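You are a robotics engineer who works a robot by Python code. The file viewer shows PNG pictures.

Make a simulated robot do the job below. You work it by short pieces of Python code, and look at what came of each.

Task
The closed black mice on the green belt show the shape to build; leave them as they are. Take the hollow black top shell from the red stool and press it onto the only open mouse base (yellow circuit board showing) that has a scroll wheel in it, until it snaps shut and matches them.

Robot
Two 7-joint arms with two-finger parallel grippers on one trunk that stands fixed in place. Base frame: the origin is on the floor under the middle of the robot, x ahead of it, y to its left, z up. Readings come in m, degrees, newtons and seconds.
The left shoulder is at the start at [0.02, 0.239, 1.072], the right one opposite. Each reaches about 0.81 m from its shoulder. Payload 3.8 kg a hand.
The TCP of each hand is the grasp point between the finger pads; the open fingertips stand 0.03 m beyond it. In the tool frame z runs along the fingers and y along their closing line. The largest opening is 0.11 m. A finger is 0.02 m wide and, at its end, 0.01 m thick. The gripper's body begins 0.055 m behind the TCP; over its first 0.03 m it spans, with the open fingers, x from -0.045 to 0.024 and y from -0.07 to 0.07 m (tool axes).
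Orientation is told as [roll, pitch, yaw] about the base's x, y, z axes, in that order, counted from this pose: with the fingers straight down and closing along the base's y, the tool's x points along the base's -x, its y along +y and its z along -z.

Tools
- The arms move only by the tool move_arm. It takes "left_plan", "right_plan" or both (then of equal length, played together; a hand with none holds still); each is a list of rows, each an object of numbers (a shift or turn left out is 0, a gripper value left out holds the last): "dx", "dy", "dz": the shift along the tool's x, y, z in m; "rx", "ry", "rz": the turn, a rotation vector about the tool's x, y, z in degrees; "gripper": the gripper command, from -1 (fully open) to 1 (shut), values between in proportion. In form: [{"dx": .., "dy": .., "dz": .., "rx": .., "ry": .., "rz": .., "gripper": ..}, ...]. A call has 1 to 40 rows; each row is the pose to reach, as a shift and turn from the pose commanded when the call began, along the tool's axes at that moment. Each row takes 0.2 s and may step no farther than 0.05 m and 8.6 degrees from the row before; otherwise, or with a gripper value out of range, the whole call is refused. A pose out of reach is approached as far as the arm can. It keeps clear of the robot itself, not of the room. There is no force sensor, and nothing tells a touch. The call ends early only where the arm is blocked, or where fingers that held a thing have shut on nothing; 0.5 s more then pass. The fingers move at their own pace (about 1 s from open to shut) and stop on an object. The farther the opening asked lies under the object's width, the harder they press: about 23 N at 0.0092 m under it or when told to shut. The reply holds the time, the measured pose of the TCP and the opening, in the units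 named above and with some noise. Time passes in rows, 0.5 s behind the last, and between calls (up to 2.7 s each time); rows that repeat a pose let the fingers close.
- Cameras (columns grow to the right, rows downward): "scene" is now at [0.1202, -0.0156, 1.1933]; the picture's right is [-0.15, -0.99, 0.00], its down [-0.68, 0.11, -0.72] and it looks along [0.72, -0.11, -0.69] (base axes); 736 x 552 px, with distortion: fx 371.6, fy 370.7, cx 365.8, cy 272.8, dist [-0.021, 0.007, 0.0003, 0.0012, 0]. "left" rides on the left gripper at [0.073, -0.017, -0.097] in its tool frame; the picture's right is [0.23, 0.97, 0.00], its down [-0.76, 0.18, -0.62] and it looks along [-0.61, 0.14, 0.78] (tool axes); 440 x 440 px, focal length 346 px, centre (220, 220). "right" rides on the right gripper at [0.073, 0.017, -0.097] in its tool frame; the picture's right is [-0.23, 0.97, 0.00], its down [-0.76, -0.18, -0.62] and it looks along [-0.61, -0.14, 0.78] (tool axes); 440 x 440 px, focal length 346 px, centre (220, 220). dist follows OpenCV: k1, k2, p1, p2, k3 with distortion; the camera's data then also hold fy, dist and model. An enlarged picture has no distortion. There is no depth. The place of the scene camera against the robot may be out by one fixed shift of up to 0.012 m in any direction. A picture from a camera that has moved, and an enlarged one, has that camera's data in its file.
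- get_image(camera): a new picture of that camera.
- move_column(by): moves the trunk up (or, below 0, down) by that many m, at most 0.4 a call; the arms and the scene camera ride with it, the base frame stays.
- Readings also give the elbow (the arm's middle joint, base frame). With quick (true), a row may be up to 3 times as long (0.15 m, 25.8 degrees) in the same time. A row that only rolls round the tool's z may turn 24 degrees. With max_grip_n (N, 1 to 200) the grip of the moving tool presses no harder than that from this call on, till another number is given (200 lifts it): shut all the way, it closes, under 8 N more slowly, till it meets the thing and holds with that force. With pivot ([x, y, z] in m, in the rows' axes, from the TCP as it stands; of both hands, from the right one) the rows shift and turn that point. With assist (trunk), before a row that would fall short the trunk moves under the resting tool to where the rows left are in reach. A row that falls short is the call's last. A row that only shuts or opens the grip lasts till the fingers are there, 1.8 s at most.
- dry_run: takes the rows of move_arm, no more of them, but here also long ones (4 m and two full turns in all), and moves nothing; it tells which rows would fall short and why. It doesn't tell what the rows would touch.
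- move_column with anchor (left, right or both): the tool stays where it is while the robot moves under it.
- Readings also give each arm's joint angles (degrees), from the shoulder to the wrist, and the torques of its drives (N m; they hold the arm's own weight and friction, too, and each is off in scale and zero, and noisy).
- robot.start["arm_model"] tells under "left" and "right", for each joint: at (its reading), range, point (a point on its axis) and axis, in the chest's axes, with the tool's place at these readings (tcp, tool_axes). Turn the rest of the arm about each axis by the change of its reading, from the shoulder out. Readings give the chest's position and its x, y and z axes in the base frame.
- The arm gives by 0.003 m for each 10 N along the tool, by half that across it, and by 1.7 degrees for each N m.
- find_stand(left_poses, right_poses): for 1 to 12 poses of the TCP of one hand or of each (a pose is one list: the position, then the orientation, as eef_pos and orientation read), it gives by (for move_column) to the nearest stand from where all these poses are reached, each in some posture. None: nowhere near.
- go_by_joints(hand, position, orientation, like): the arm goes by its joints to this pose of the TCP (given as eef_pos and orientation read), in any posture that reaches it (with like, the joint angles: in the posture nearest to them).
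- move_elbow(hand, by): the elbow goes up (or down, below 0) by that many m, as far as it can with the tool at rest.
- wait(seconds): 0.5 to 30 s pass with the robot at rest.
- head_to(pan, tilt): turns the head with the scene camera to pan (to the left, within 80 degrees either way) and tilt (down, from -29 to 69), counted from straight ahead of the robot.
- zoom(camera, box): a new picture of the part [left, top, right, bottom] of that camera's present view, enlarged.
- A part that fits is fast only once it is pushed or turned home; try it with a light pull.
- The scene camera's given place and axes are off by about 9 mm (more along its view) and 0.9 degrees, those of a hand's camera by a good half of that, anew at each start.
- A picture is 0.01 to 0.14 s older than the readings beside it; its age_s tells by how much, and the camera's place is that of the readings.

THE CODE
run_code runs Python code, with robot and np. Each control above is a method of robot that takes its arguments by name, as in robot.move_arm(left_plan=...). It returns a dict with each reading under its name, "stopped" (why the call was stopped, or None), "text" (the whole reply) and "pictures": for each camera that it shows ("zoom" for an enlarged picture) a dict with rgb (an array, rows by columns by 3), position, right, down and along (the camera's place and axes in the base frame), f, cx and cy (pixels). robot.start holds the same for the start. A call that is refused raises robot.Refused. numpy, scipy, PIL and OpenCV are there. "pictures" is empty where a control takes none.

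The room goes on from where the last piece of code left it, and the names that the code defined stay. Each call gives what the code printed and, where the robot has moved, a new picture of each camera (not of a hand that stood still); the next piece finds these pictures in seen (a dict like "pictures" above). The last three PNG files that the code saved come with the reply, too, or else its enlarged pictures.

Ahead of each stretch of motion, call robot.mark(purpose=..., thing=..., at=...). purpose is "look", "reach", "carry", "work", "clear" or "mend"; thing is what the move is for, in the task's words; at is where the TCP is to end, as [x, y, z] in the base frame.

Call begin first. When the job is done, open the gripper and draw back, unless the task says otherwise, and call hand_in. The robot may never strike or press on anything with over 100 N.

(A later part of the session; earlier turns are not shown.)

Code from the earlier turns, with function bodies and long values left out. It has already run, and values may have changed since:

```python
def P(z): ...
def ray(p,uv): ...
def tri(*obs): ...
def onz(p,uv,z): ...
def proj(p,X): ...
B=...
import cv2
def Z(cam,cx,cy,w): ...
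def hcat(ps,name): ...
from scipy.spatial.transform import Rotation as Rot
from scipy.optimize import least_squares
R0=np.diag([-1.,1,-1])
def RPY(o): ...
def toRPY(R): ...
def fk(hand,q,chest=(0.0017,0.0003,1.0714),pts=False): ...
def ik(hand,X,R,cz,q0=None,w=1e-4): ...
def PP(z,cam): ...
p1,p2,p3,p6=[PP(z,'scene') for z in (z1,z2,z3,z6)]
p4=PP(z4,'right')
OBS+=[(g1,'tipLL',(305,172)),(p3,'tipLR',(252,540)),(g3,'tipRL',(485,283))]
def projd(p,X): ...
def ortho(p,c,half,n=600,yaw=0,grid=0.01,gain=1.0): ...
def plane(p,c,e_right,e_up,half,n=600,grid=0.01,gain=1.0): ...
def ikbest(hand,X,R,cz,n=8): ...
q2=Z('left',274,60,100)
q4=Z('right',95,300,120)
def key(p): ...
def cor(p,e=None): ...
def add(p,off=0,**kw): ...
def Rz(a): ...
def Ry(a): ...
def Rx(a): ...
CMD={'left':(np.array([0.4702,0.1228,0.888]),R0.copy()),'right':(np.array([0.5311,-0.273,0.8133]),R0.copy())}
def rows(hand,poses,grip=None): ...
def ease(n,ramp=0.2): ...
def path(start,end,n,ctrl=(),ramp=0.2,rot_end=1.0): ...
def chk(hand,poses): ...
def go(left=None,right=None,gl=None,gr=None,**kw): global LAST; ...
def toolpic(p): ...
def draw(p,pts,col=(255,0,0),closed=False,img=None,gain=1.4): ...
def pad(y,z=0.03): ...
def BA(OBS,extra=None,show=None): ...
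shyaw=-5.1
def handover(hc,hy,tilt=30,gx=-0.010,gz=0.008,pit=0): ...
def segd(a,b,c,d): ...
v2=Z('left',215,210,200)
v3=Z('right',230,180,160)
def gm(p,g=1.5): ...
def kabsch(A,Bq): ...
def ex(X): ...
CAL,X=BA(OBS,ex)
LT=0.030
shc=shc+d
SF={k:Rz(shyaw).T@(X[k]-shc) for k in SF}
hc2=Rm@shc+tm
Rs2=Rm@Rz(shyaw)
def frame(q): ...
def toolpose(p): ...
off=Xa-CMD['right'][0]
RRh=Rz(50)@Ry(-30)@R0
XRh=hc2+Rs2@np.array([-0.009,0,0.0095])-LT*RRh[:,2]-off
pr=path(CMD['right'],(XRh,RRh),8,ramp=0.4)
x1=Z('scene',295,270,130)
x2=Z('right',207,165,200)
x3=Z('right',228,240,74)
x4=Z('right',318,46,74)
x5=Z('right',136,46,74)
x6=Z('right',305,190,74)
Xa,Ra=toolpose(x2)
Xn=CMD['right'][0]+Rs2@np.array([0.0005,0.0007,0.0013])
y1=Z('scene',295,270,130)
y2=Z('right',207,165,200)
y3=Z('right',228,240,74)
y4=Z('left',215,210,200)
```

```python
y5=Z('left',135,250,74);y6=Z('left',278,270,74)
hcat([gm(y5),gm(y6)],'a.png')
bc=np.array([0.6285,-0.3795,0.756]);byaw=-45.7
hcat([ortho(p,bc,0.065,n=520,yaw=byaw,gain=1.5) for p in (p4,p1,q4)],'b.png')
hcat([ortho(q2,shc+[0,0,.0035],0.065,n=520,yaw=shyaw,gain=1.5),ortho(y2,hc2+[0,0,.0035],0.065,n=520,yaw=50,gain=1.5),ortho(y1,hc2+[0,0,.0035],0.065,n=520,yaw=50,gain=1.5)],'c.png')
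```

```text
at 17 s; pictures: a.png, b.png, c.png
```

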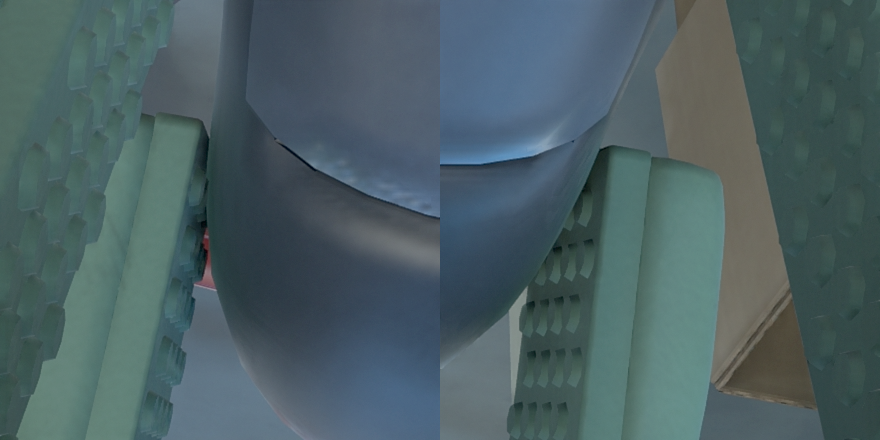

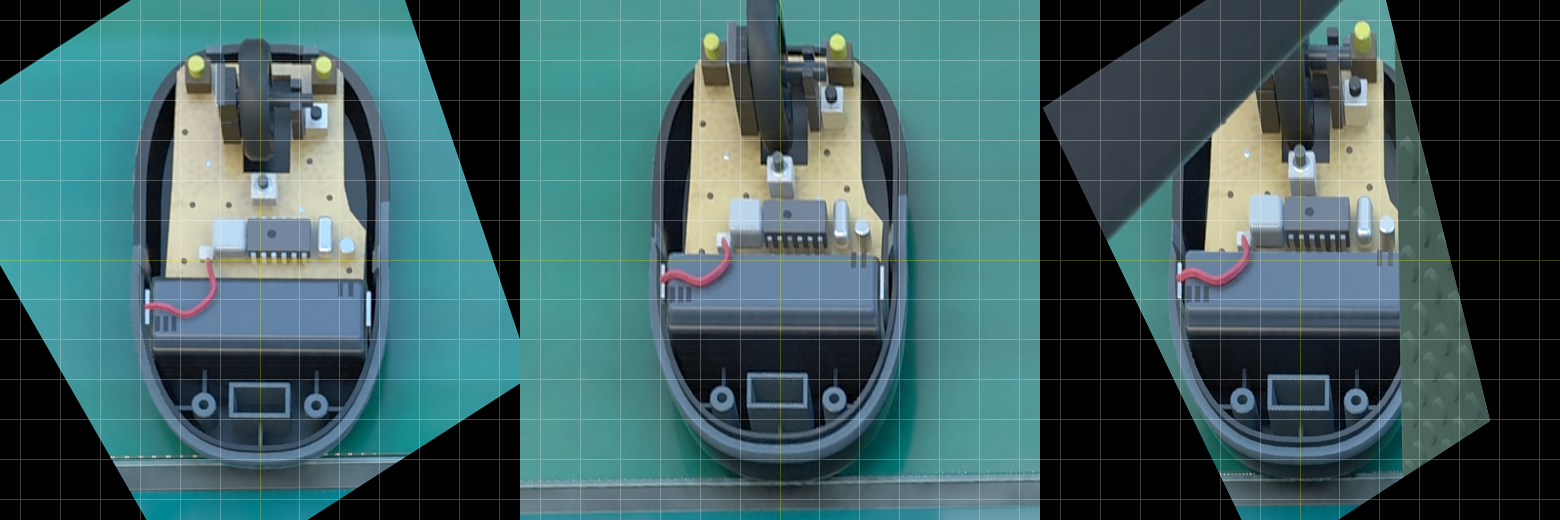

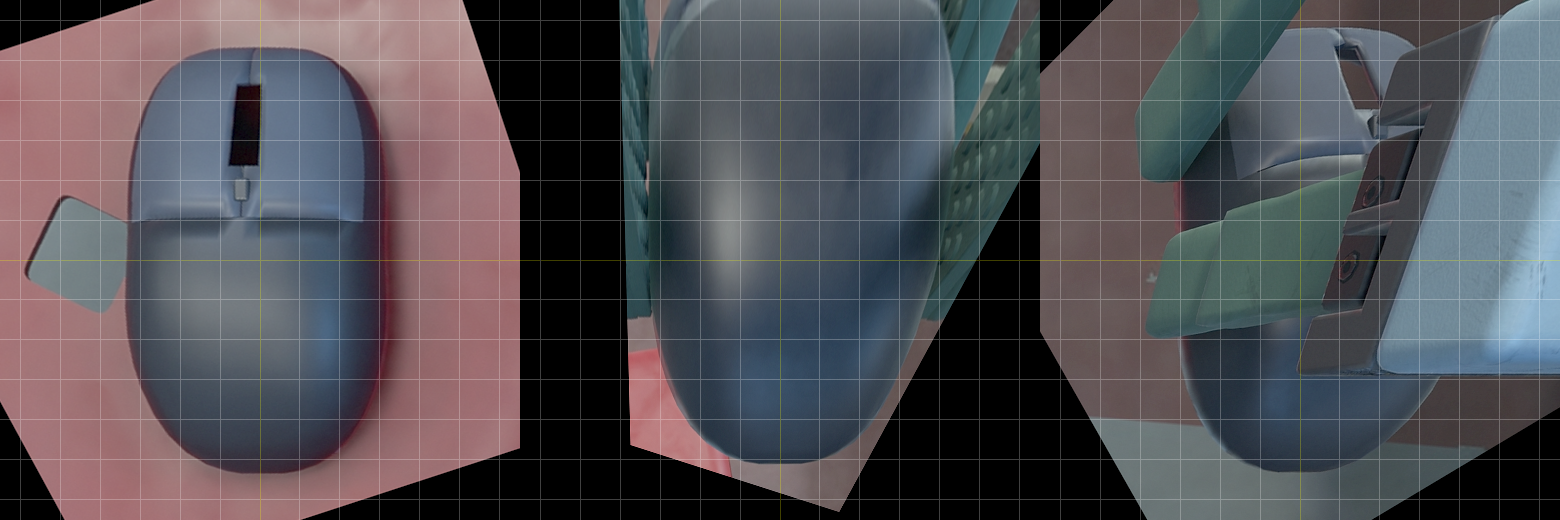

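```python
def same(p,ref):
    q=dict(p)
    for k in ('position','right','down','along'): q[k]=ref[k]
    return q
def f(x):
    R=Rot.from_rotvec(x[3:]).as_matrix()@RRh;T=x[:3]
    r=[(proj(cor(same(y5,v2)),T+R@[-.0097,.0317,.03])-(207,121))/3,(proj(cor(same(y6,v2)),T+R@[-.0097,-.0317,.03])-(166,146))/3,
       (proj(cor(toolpic(y3)),R.T@(X['Hbtn']-T))-(223,186))/3,np.degrees(x[3:])/.2,(T-CMD['right'][0])/.002]
    return np.concatenate(r)
s=least_squares(f,np.r_[CMD['right'][0],0,0,0],x_scale=.01);print(s.fun,s.x[:3]-CMD['right'][0],np.degrees(s.x[3:]))
Ra=Rot.from_rotvec(s.x[3:]).as_matrix()@RRh;Xa=s.x[:3]
TR=(Ra.T@Rs2,Ra.T@(hc2-Xa));print('tip in shell',Rs2.T@(Xa+.03*Ra[:,2]-hc2))
bc=np.array([0.6292,-0.3802,0.7565]);byaw=-45.8
def place(h,dx=0,dy=0,yaw=0,pit=0,roll=0):
    Rs=Rz(byaw+yaw)@Ry(pit)@Rx(roll);o=bc+Rz(byaw)@[dx,dy,h]-Rs@[0,0,0.0035];R=Rs@TR[0].T
    return o-R@TR[1],R
print(place(0))
Lpark=(np.array([0.55,0.11,0.87]),Rz(70)@Ry(24)@Rz(180)@R0)
pl=path(CMD['left'],Lpark,8,ramp=0.4)
print(chk('left',pl),robot.dry_run(left_plan=rows('left',pl))['text'])
tp=toolpic(dict(robot.start['pictures']['left'],cam='left'));print('base in left cam',proj(cor(tp),Lpark[1].T@(bc-Lpark[0])))
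above=place(0.045,dx=-0.005)
pr=path(CMD['right'],above,18,ctrl=[[0.45,-0.08,0.85],[0.55,-0.30,0.86]],ramp=0.3)
print(chk('right',pr),robot.dry_run(right_plan=rows('right',pr+[place(0.02),place(0),place(-.012)]))['text'])
print([np.round(np.r_[x+R@TR[1]],3).tolist() for x,R in pr])
```

```text
[-0.8823 -0.1771  0.5255  0.0263  0.3892 -0.0066 -0.1203 -0.0229  0.0409
 -0.4978 -1.3615 -0.5971] [-0.001  -0.0027 -0.0012] [-0.0241 -0.0046  0.0082]
tip in shell [-0.0124 -0.0006  0.0108]
(array([ 0.6097, -0.361 ,  0.7897]), array([[-0.6031,  0.7171,  0.3494],
       [ 0.6208,  0.697 , -0.359 ],
       [-0.501 ,  0.0004, -0.8655]]))
(np.float64(0.032356313119481464), np.float64(5.311487253306529)) every row is in reach
base in left cam [313.9167 302.285 ]
(np.float64(0.03150433993100735), np.float64(7.586533655690365)) every row is in reach
[[0.459, -0.002, 0.73], [0.461, -0.008, 0.737], [0.465, -0.02, 0.747], [0.471, -0.037, 0.759], [0.48, -0.061, 0.772], [0.493, -0.092, 0.784], [0.506, -0.123, 0.793], [0.519, -0.155, 0.799], [0.533, -0.187, 0.804], [0.546, -0.218, 0.808], [0.56, -0.25, 0.81], [0.574, -0.281, 0.81], [0.589, -0.312, 0.809], [0.601, -0.336, 0.807], [0.611, -0.355, 0.804], [0.619, -0.367, 0.801], [0.624, -0.374, 0.799], [0.626, -0.377, 0.798]]
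at 17 s; pictures: scene
```

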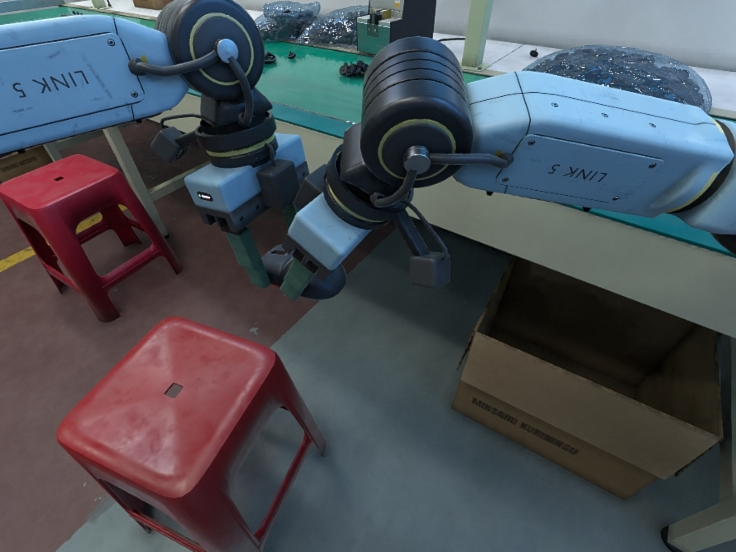

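```python
Lpark=(np.array([0.55,0.11,0.86]),Rz(72)@Ry(27)@Rz(180)@R0)
pl=[CMD['left']]+path(CMD['left'],Lpark,7,ramp=0.4)
print(chk('left',pl));dr=robot.dry_run(left_plan=rows('left',pl))['text'];print(dr);assert 'every row' in dr
robot.mark(purpose='clear',thing='hollow black top shell, now in the right hand',at=Lpark[0].tolist())
r=go(left=pl,gl=[-0.5,-0.7,-0.9]+[-1]*5)
assert r['right_opening']>0.055 and r['stopped'] is None
pr=path(CMD['right'],above,18,ctrl=[[0.45,-0.08,0.85],[0.55,-0.30,0.86]],ramp=0.3)
robot.mark(purpose='carry',thing='hollow black top shell, to the open base with the scroll wheel',at=place(0)[0].tolist())
r=go(right=pr)
```

```text
(np.float64(0.0353452424604493), np.float64(6.879496812640739))
every row is in reach
clock: 19.7
left_eef_pos: [0.5506, 0.1104, 0.8589]
left_orientation: [0.0, -26.9, -108.2]
left_opening: 0.1102
left_joint angles: [98.6, 22.6, -82.0, 57.6, -63.6, 94.5, 111.6]
left_joint torques: [17.62, -0.76, 5.23, 0.62, 0.6, -0.37, 0.18]
left_elbow: [0.3245, 0.3337, 0.9591]
right_eef_pos: [0.4431, -0.0235, 0.7633]
right_orientation: [0.1, -30.0, 49.8]
right_opening: 0.0621
right_joint angles: [81.4, 31.0, -76.3, 113.7, -108.6, 75.8, -147.9]
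right_joint torques: [15.81, 1.49, 8.3, 1.67, -0.24, -0.21, 0.08]
right_elbow: [0.3118, -0.3835, 0.8691]
left joints allow a turn about the tool's z of: [280.0, -60.0]
trunk travel left (down, up): [-0.004, 0.566]
chest position: [0.001, -0.0006, 0.9082]
chest axes: [[1.0, 0.0, -0.0001], [0.0, 1.0, 0.0001], [0.0001, -0.0001, 1.0]]
head pan, tilt: [-8.9, 43.6]
stopped None
left err [ 0.0006  0.0004 -0.0011] [ 0.0951 -0.0311 -0.2   ]
right err [ 0.0015 -0.0017 -0.0016] [ 0.0558  0.0662 -0.15  ]
clock: 23.8
left_eef_pos: [0.5507, 0.1104, 0.8589]
left_orientation: [0.0, -26.9, -108.2]
left_opening: 0.1102
left_joint angles: [98.6, 22.6, -82.0, 57.6, -63.6, 94.5, 111.7]
left_joint torques: [17.84, -2.26, 5.21, 0.46, 0.52, -0.21, 0.14]
left_elbow: [0.3245, 0.3337, 0.9591]
right_eef_pos: [0.6072, -0.3573, 0.8337]
right_orientation: [0.0, -30.4, -45.7]
right_opening: 0.0621
right_joint angles: [92.1, 40.3, -76.6, 74.5, -122.7, 97.6, -106.2]
right_joint torques: [18.01, 1.91, 7.2, 1.56, -0.43, 0.08, 0.12]
right_elbow: [0.2853, -0.4251, 0.9241]
right joints allow a turn about the tool's z of: [300.0, -70.0]
trunk travel left (down, up): [-0.004, 0.566]
chest position: [0.0011, -0.0005, 0.9082]
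chest axes: [[1.0, 0.0, -0.0001], [0.0, 1.0, -0.0001], [0.0001, 0.0001, 1.0]]
head pan, tilt: [-8.9, 43.6]
stopped None
left err [ 0.0007  0.0004 -0.0011] [ 0.0951 -0.0311 -0.2   ]
right err [ 0.001   0.0001 -0.001 ] [-0.2559 -0.2189  0.115 ]
at 24 s; pictures: scene, right, left
```

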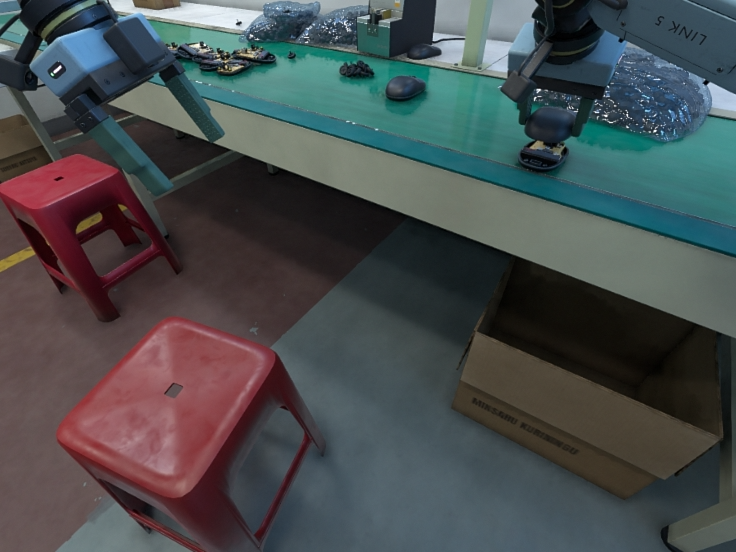

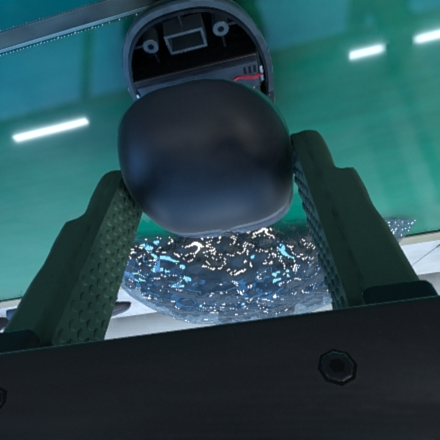

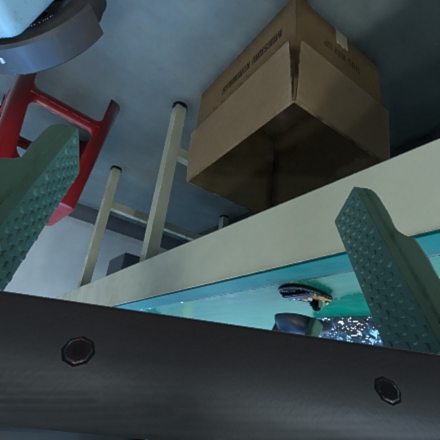

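```python
a1=Z('scene',547,138,104);a2=Z('left',302,306,74);a3=Z('right',200,80,160);a4=Z('right',207,165,200);a5=Z('right',228,240,74)
def up(p,k=2):
    q=dict(p);q['rgb']=cv2.resize(p['rgb'],None,fx=k,fy=k,interpolation=cv2.INTER_CUBIC);q['f']=p['f']*k;q['cx']=(p['cx']+.5)*k-.5;q['cy']=(p['cy']+.5)*k-.5;return q
def flip(p):
    q=dict(p);q['rgb']=p['rgb'][::-1,::-1].copy();H,W=q['rgb'].shape[:2];q['f']=-p['f'];q['cx']=W-1-p['cx'];q['cy']=H-1-p['cy'];return q
a2u=flip(up(a2));a1u=up(a1)
hcat([gm(a1u)],'a.png');hcat([gm(a2u)],'b.png');hcat([gm(a3),gm(a4),gm(a5)],'c.png')
for nm,p in (('a1u',a1u),('a2u',a2u),('a3',a3)): print(nm,{k:proj(cor(p),X[k]).round().tolist() for k in B})
Xc,Rc=CMD['right'];print({k:proj(cor(a2u),Xc+Rc@(TR[1]+TR[0]@v)).round().tolist() for k,v in SF.items()})
```

```text
a1u {'yL': [675.0, 544.0], 'yR': [959.0, 606.0], 'pL': [437.0, 863.0], 'pR': [705.0, 935.0], 'cb': [746.0, 671.0], 'sb': [911.0, 648.0]}
a2u {'yL': [137.0, 483.0], 'yR': [320.0, 459.0], 'pL': [505.0, 654.0], 'pR': [663.0, 629.0], 'cb': [356.0, 516.0], 'sb': [352.0, 485.0]}
a3 {'yL': [359.0, 412.0], 'yR': [215.0, 442.0], 'pL': [274.0, 69.0], 'pR': [81.0, 120.0], 'cb': [254.0, 348.0], 'sb': [211.0, 409.0]}
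{'sFL': [231.0, 112.0], 'sFR': [267.0, 112.0], 'sRL': [325.0, 85.0], 'sRR': [369.0, 82.0], 'btn': [374.0, 73.0], 'seamL': [237.0, 141.0], 'seamR': [566.0, 124.0]}
at 24 s; pictures: a.png, b.png, c.png
```

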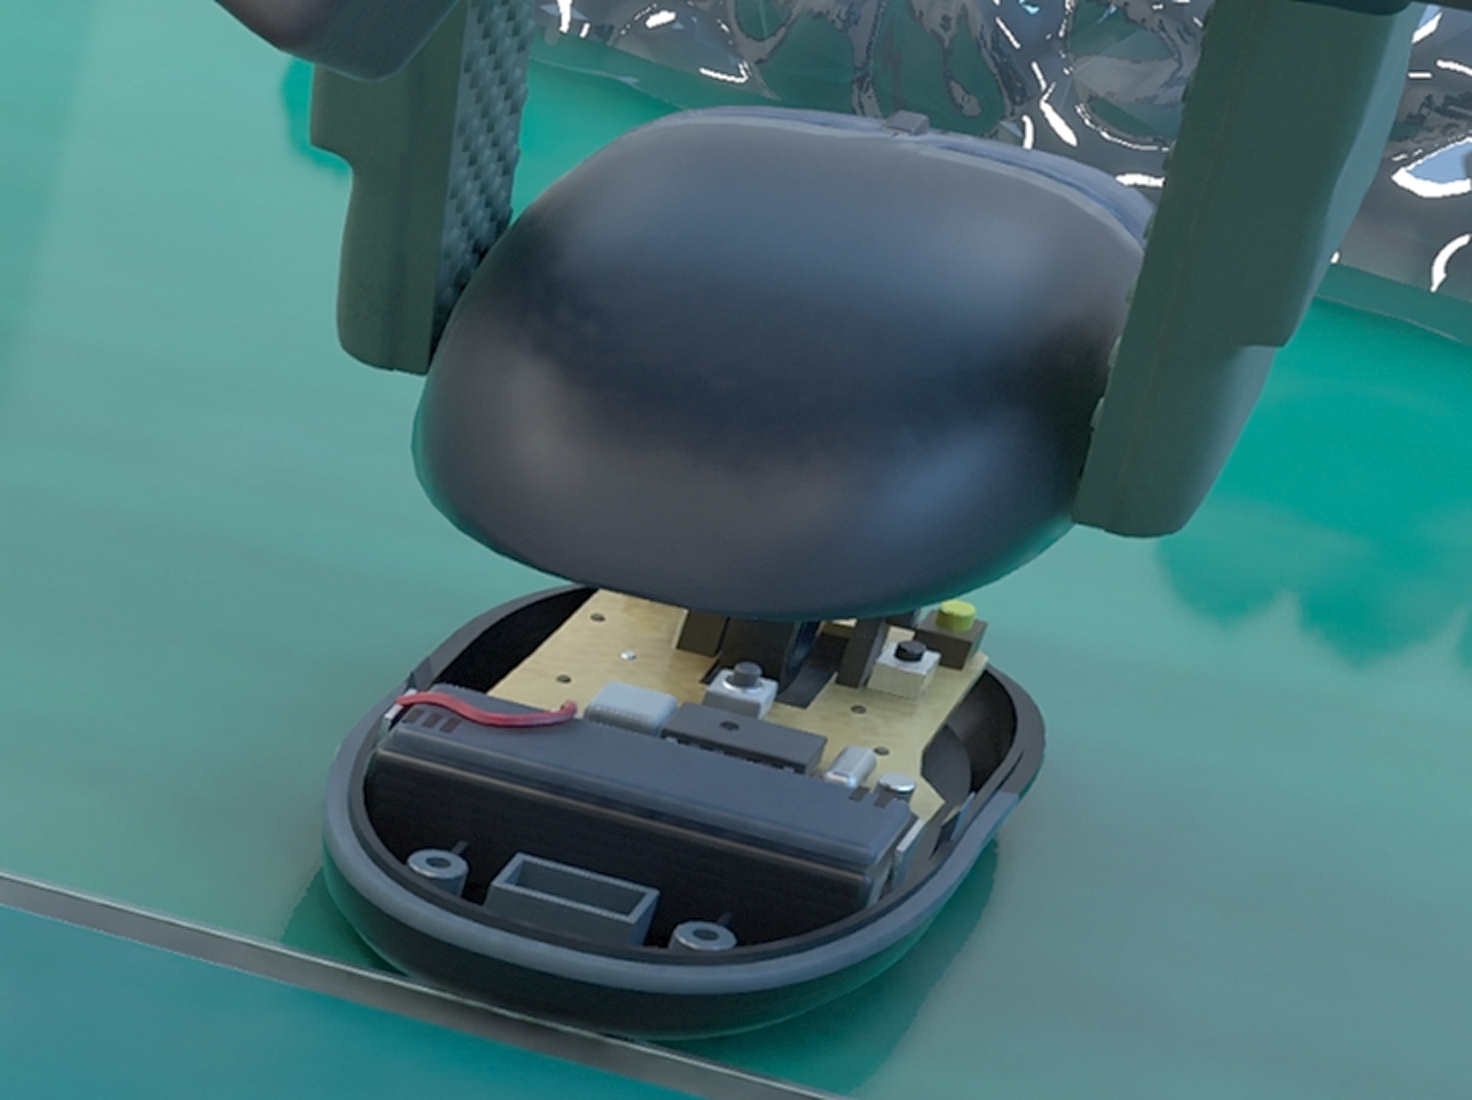

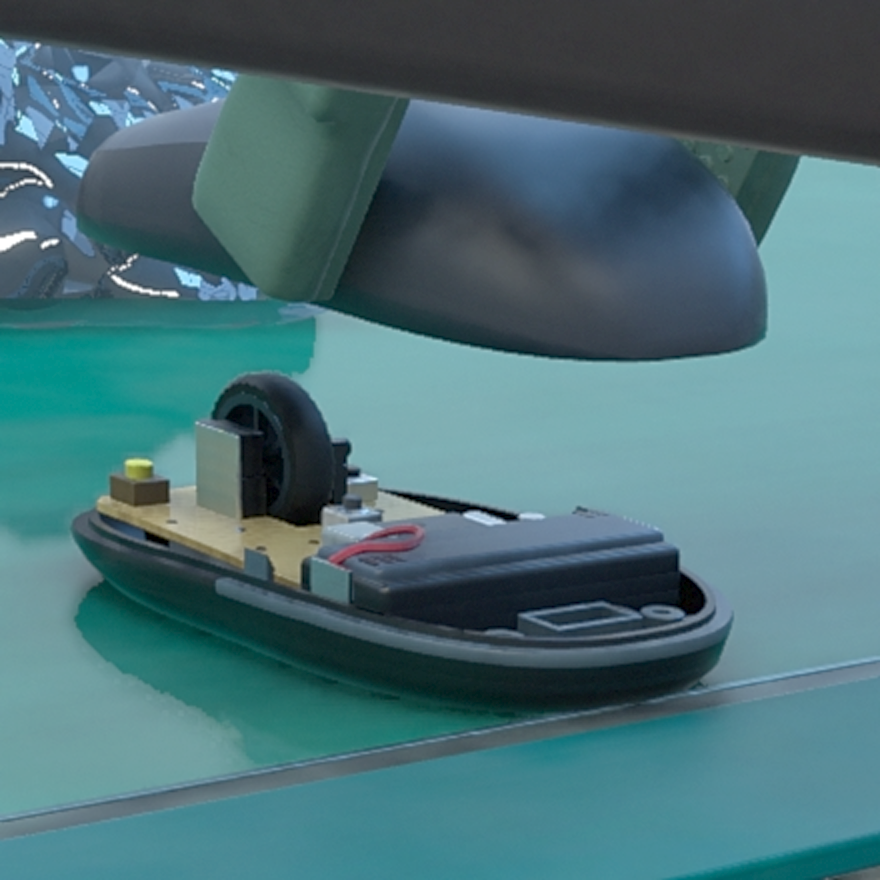

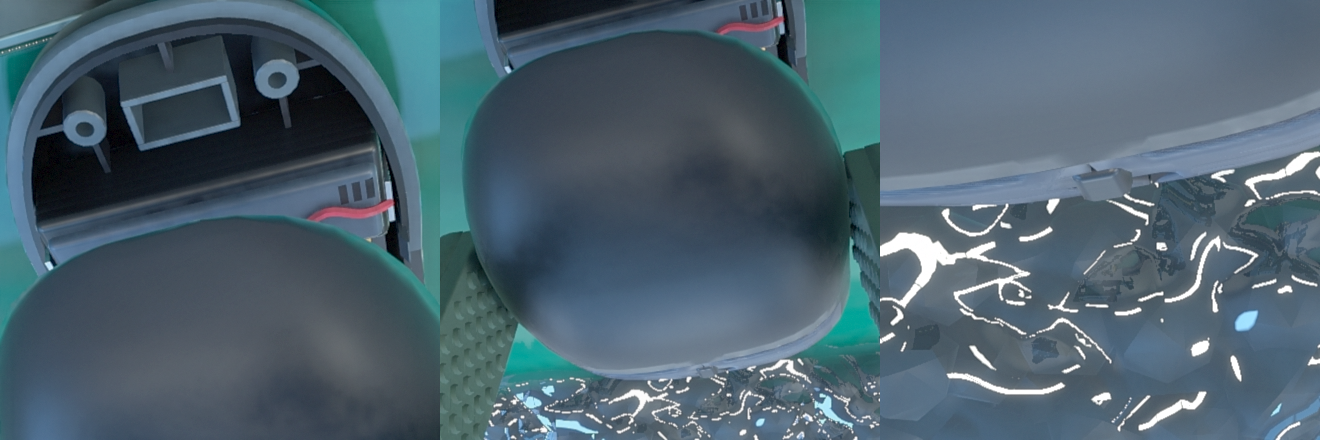

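```python
add(a1u,yR=(957,608),pL=(437,863),pR=(704,936),cb=(747,670),sb=(911,648))
add(a2u,yL=(139,463),pL=(504,633),pR=(662,611),cb=(352,498),sb=(352,467))
add(a3,pL=(277,78),pR=(85,128))
add(a1u,Abtn=(907,121),AtR=(1074,520));add(a5,Abtn=(223,186));add(a2u,AtL=(329,301));add(a4,440,AtL=(843,152))
ex1=ex
CAL,X=BA(OBS,ex,show=list(B)+['Abtn','AtL'])
HW=np.array([(53.2,0),(53.1,9),(52,16),(49,21.7),(45,25.4),(40,28.1),(30,30.8),(20,31.7),(10,32),(0,32.3),(-10,32.3),(-20,31.3),(-30,28.8),(-40,24),(-46,19),(-50,13.7),(-52.5,7.5),(-53.2,0)])/1000
OUT=np.c_[np.r_[HW,HW[-2:0:-1]*[1,-1]],np.zeros(2*len(HW)-2)]
def overlay(p,sh=None,bs=None):
    im=None
    if bs is not None: im=draw(p,OUT@bs[1].T+bs[0],(255,255,0),True)
    if sh is not None:
        im=draw(p,(OUT+[0,0,.0035])@sh[1].T+sh[0],(255,0,0),True,img=im)
        cv2.circle(im,tuple(proj(cor(p),sh[0]+sh[1]@SF['btn']).round().astype(int).tolist()),3,(255,0,0),1)
    return im
Xa,Ra=toolpose(a3);print('tool',Xa-CMD['right'][0],Rot.from_matrix(Ra@CMD['right'][1].T).as_rotvec(degrees=True))
sh=(Xa+Ra@TR[1],Ra@TR[0]);bs=(bc,Rz(byaw));print(Rz(byaw).T@(sh[0]-bc),Rot.from_matrix(Rz(byaw).T@sh[1]).as_rotvec(degrees=True))
print({k:Rz(byaw).T@(X[k]-bc) for k in list(B)+['Abtn']})
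hcat([overlay(a1u,sh,bs)],'a.png');hcat([overlay(a2u,sh,bs),overlay(flip(up(a3)),sh,bs)],'b.png');hcat([overlay(up(p4),None,bs),overlay(up(q2),(shc,Rz(shyaw)))],'c.png')
```

```text
cost 71.20911858651337 227
scene [ 0.0061 -0.013   0.0271] [-0.0689  0.1455  1.0974] +- [0.0009 0.0011 0.001 ] [0.0783 0.0817 0.058 ]
left [ 0.0017 -0.0033  0.0038] [ 0.1569 -0.4486 -0.2657] +- [0.0004 0.0008 0.0009] [0.0983 0.0958 0.0884]
right [ 0.0048 -0.0027  0.0112] [-0.0606 -0.3938 -0.2422] +- [0.0004 0.0008 0.0009] [0.0973 0.1004 0.0766]
Abtn [ 0.6355 -0.3862  0.8242] [0.0012 0.0012 0.0013] [[-0.1, 0.2], [0.0, 0.2]]
AtL [ 0.6347 -0.3403  0.8019] [0.0007 0.0007 0.0012] [[-0.2, -0.3], [-0.3, -0.4]]
cb [ 0.6373 -0.3906  0.7646] [0.0008 0.0007 0.0012] [[0.2, -0.4], [0.1, 0.5], [-0.3, 0.3], [-0.7, 0.4], [-0.6, 0.5], [0.4, -0.1]]
pL [ 0.612  -0.343   0.7591] [0.0007 0.0006 0.0012] [[0.1, 0.1], [0.1, -0.1], [0.2, -0.3], [0.1, 0.2], [0.1, -0.4], [0.3, 0.8], [0.1, 0.1]]
pR [ 0.5921 -0.3625  0.7589] [0.0007 0.0006 0.0012] [[-0.3, 0.5], [0.0, 0.2], [0.1, -0.1], [-0.0, -0.1], [0.2, -0.3], [-0.1, 0.0], [-0.0, -0.1]]
sb [ 0.6399 -0.4119  0.7642] [0.0008 0.0008 0.0012] [[0.3, 0.1], [0.3, -0.1], [-0.1, -0.0], [-0.1, 0.1], [-0.2, -0.2]]
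yL [ 0.6684 -0.3991  0.7651] [0.0008 0.0008 0.0012] [[-0.2, -0.6], [-0.0, -0.7], [0.3, 0.1], [-0.2, 0.0]]
yR [ 0.646  -0.4207  0.7654] [0.001  0.0009 0.0013] [[0.2, -0.3], [-0.0, -0.1], [0.7, -0.4], [0.4, -0.2]]
tool [ 0.001   0.0001 -0.002 ] [-0.3275 -0.1492  0.0885]
[-0.0042  0.0007  0.0397] [-0.1214 -0.3387  0.0885]
{'yL': array([0.0409, 0.0149, 0.0086]), 'yR': array([ 0.0407, -0.0162,  0.0089]), 'pL': array([-0.0387,  0.0137,  0.0026]), 'pR': array([-0.0385, -0.0143,  0.0024]), 'cb': array([ 0.0131, -0.0014,  0.0081]), 'sb': array([ 0.0302, -0.0144,  0.0077]), 'Abtn': array([0.0087, 0.0003, 0.0677])}
at 24 s; pictures: a.png, b.png, c.png
```

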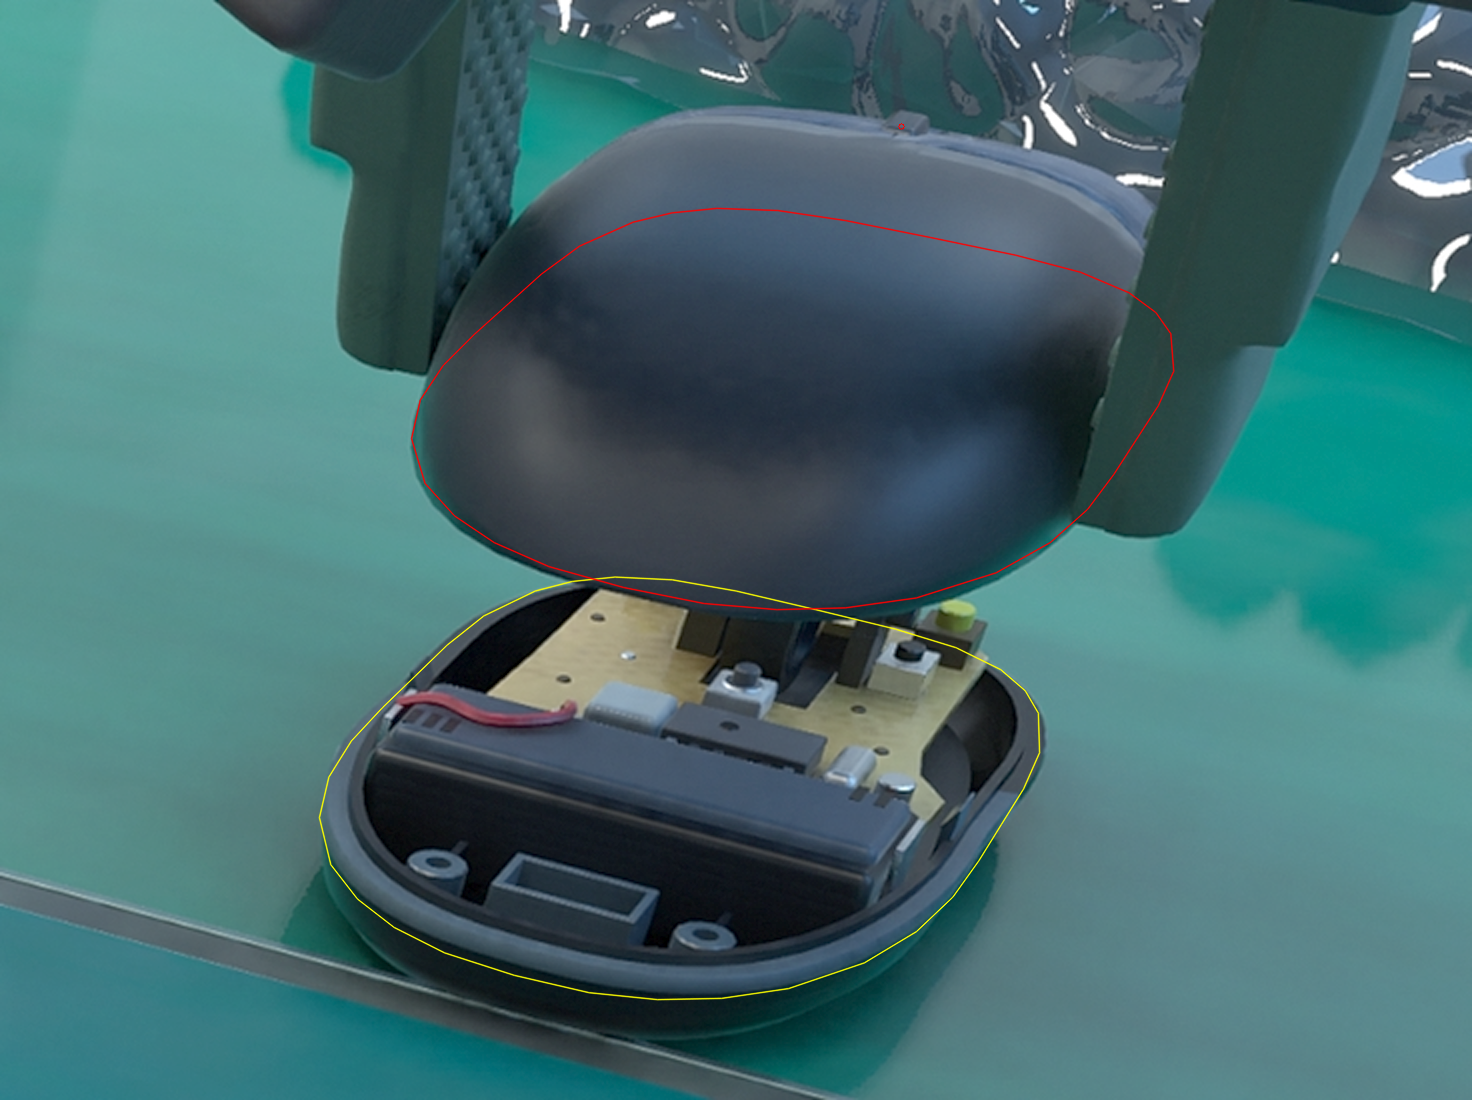

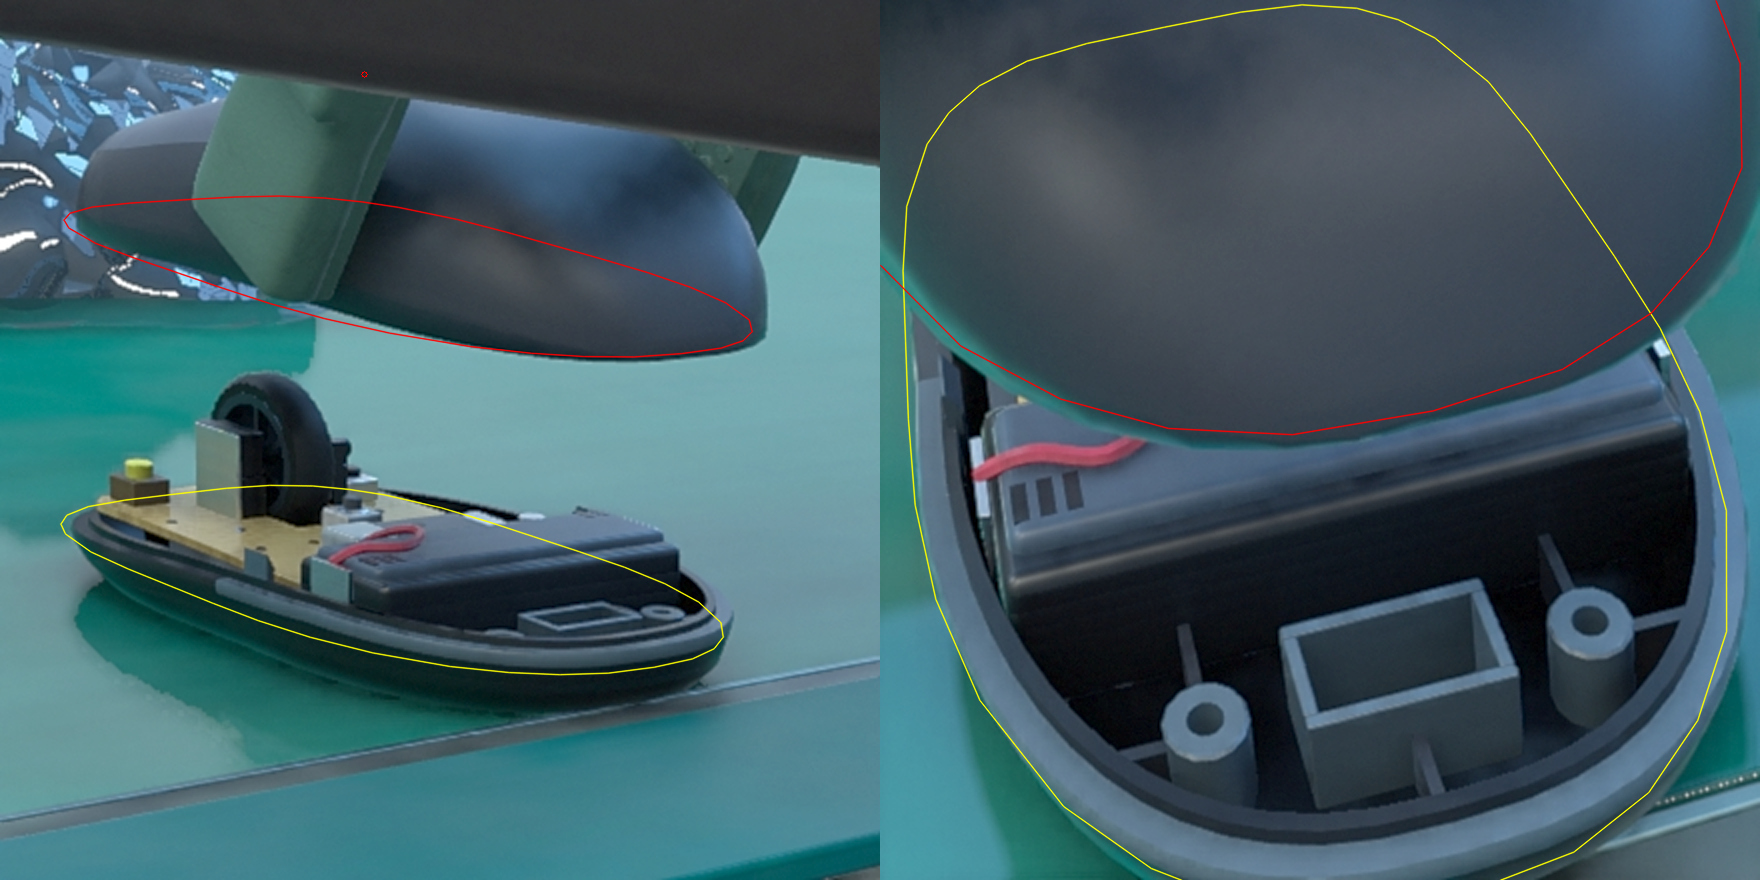

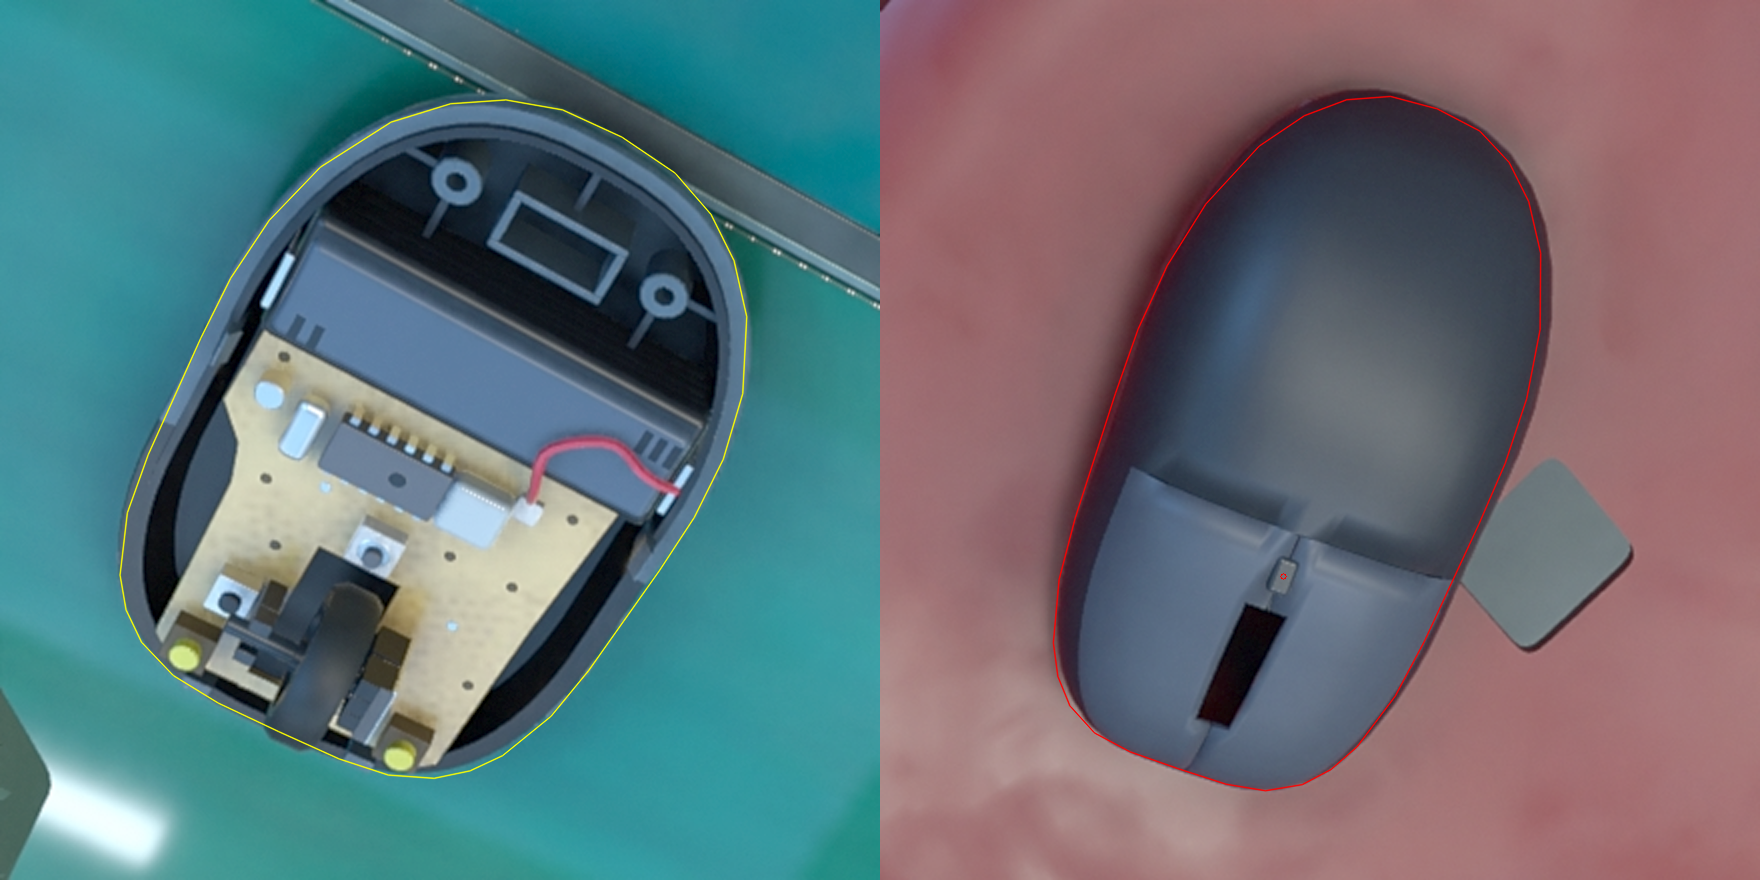

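```python
def shift(dx=0,dy=0,dz=0,pit=0,yaw=0,roll=0,base=None):
    Xc,Rc=base or CMD['right'];o=Xc+Rc@TR[1];Rb=Rz(byaw);D=Rb@Rz(yaw)@Ry(pit)@Rx(roll)@Rb.T
    R=D@Rc;return o+Rb@[dx,dy,dz]-R@TR[1],R
tg=shift(0.0047,-0.001,-0.029,pit=0.7)
pr=path(CMD['right'],tg,6,ctrl=[tg[0]+[0,0,0.016]],ramp=0.4)
robot.mark(purpose='carry',thing='hollow black top shell, onto the open base with the scroll wheel',at=(tg[0]-[0,0,0.012]).tolist())
r=go(right=pr)
def look():
    return up(Z('scene',547,146,104)),flip(up(Z('left',302,302,74))),flip(up(Z('right',205,130,220)))
b1,b2,b3=look()
Xa,Ra=toolpose(b3);sh=(Xa+Ra@TR[1],Ra@TR[0]);print(Rz(byaw).T@(sh[0]-bc),Rot.from_matrix(Rz(byaw).T@sh[1]).as_rotvec(degrees=True))
hcat([gm(b1)],'a.png');hcat([gm(b2),gm(b3)],'b.png')
```

```text
clock: 25.3
left_eef_pos: [0.5506, 0.1103, 0.8589]
left_orientation: [0.0, -26.9, -108.2]
left_opening: 0.1102
left_joint angles: [98.6, 22.6, -82.0, 57.6, -63.6, 94.5, 111.7]
left_joint torques: [18.08, -1.97, 5.21, 0.82, 0.5, -0.26, 0.11]
left_elbow: [0.3245, 0.3337, 0.9591]
right_eef_pos: [0.6087, -0.3623, 0.8032]
right_orientation: [0.0, -29.7, -45.8]
right_opening: 0.0621
right_joint angles: [89.3, 41.0, -77.2, 74.5, -123.0, 94.7, -105.5]
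right_joint torques: [17.73, 1.53, 6.8, 0.99, -0.45, -0.06, 0.08]
right_elbow: [0.2819, -0.4292, 0.9105]
right joints allow a turn about the tool's z of: [300.0, -70.0]
trunk travel left (down, up): [-0.004, 0.566]
chest position: [0.001, -0.0005, 0.9082]
chest axes: [[1.0, 0.0, 0.0], [0.0, 1.0, 0.0001], [0.0, -0.0001, 1.0]]
head pan, tilt: [-8.9, 43.6]
stopped None
left err [ 0.0006  0.0003 -0.0011] [ 0.0951 -0.0311 -0.2   ]
right err [-0.0004 -0.0005 -0.0029] [-0.2559 -0.2188  0.0153]
[-0.0003 -0.0008  0.0103] [0.0532 0.3077 0.1461]
at 25 s; pictures: scene, right, a.png, b.png
```

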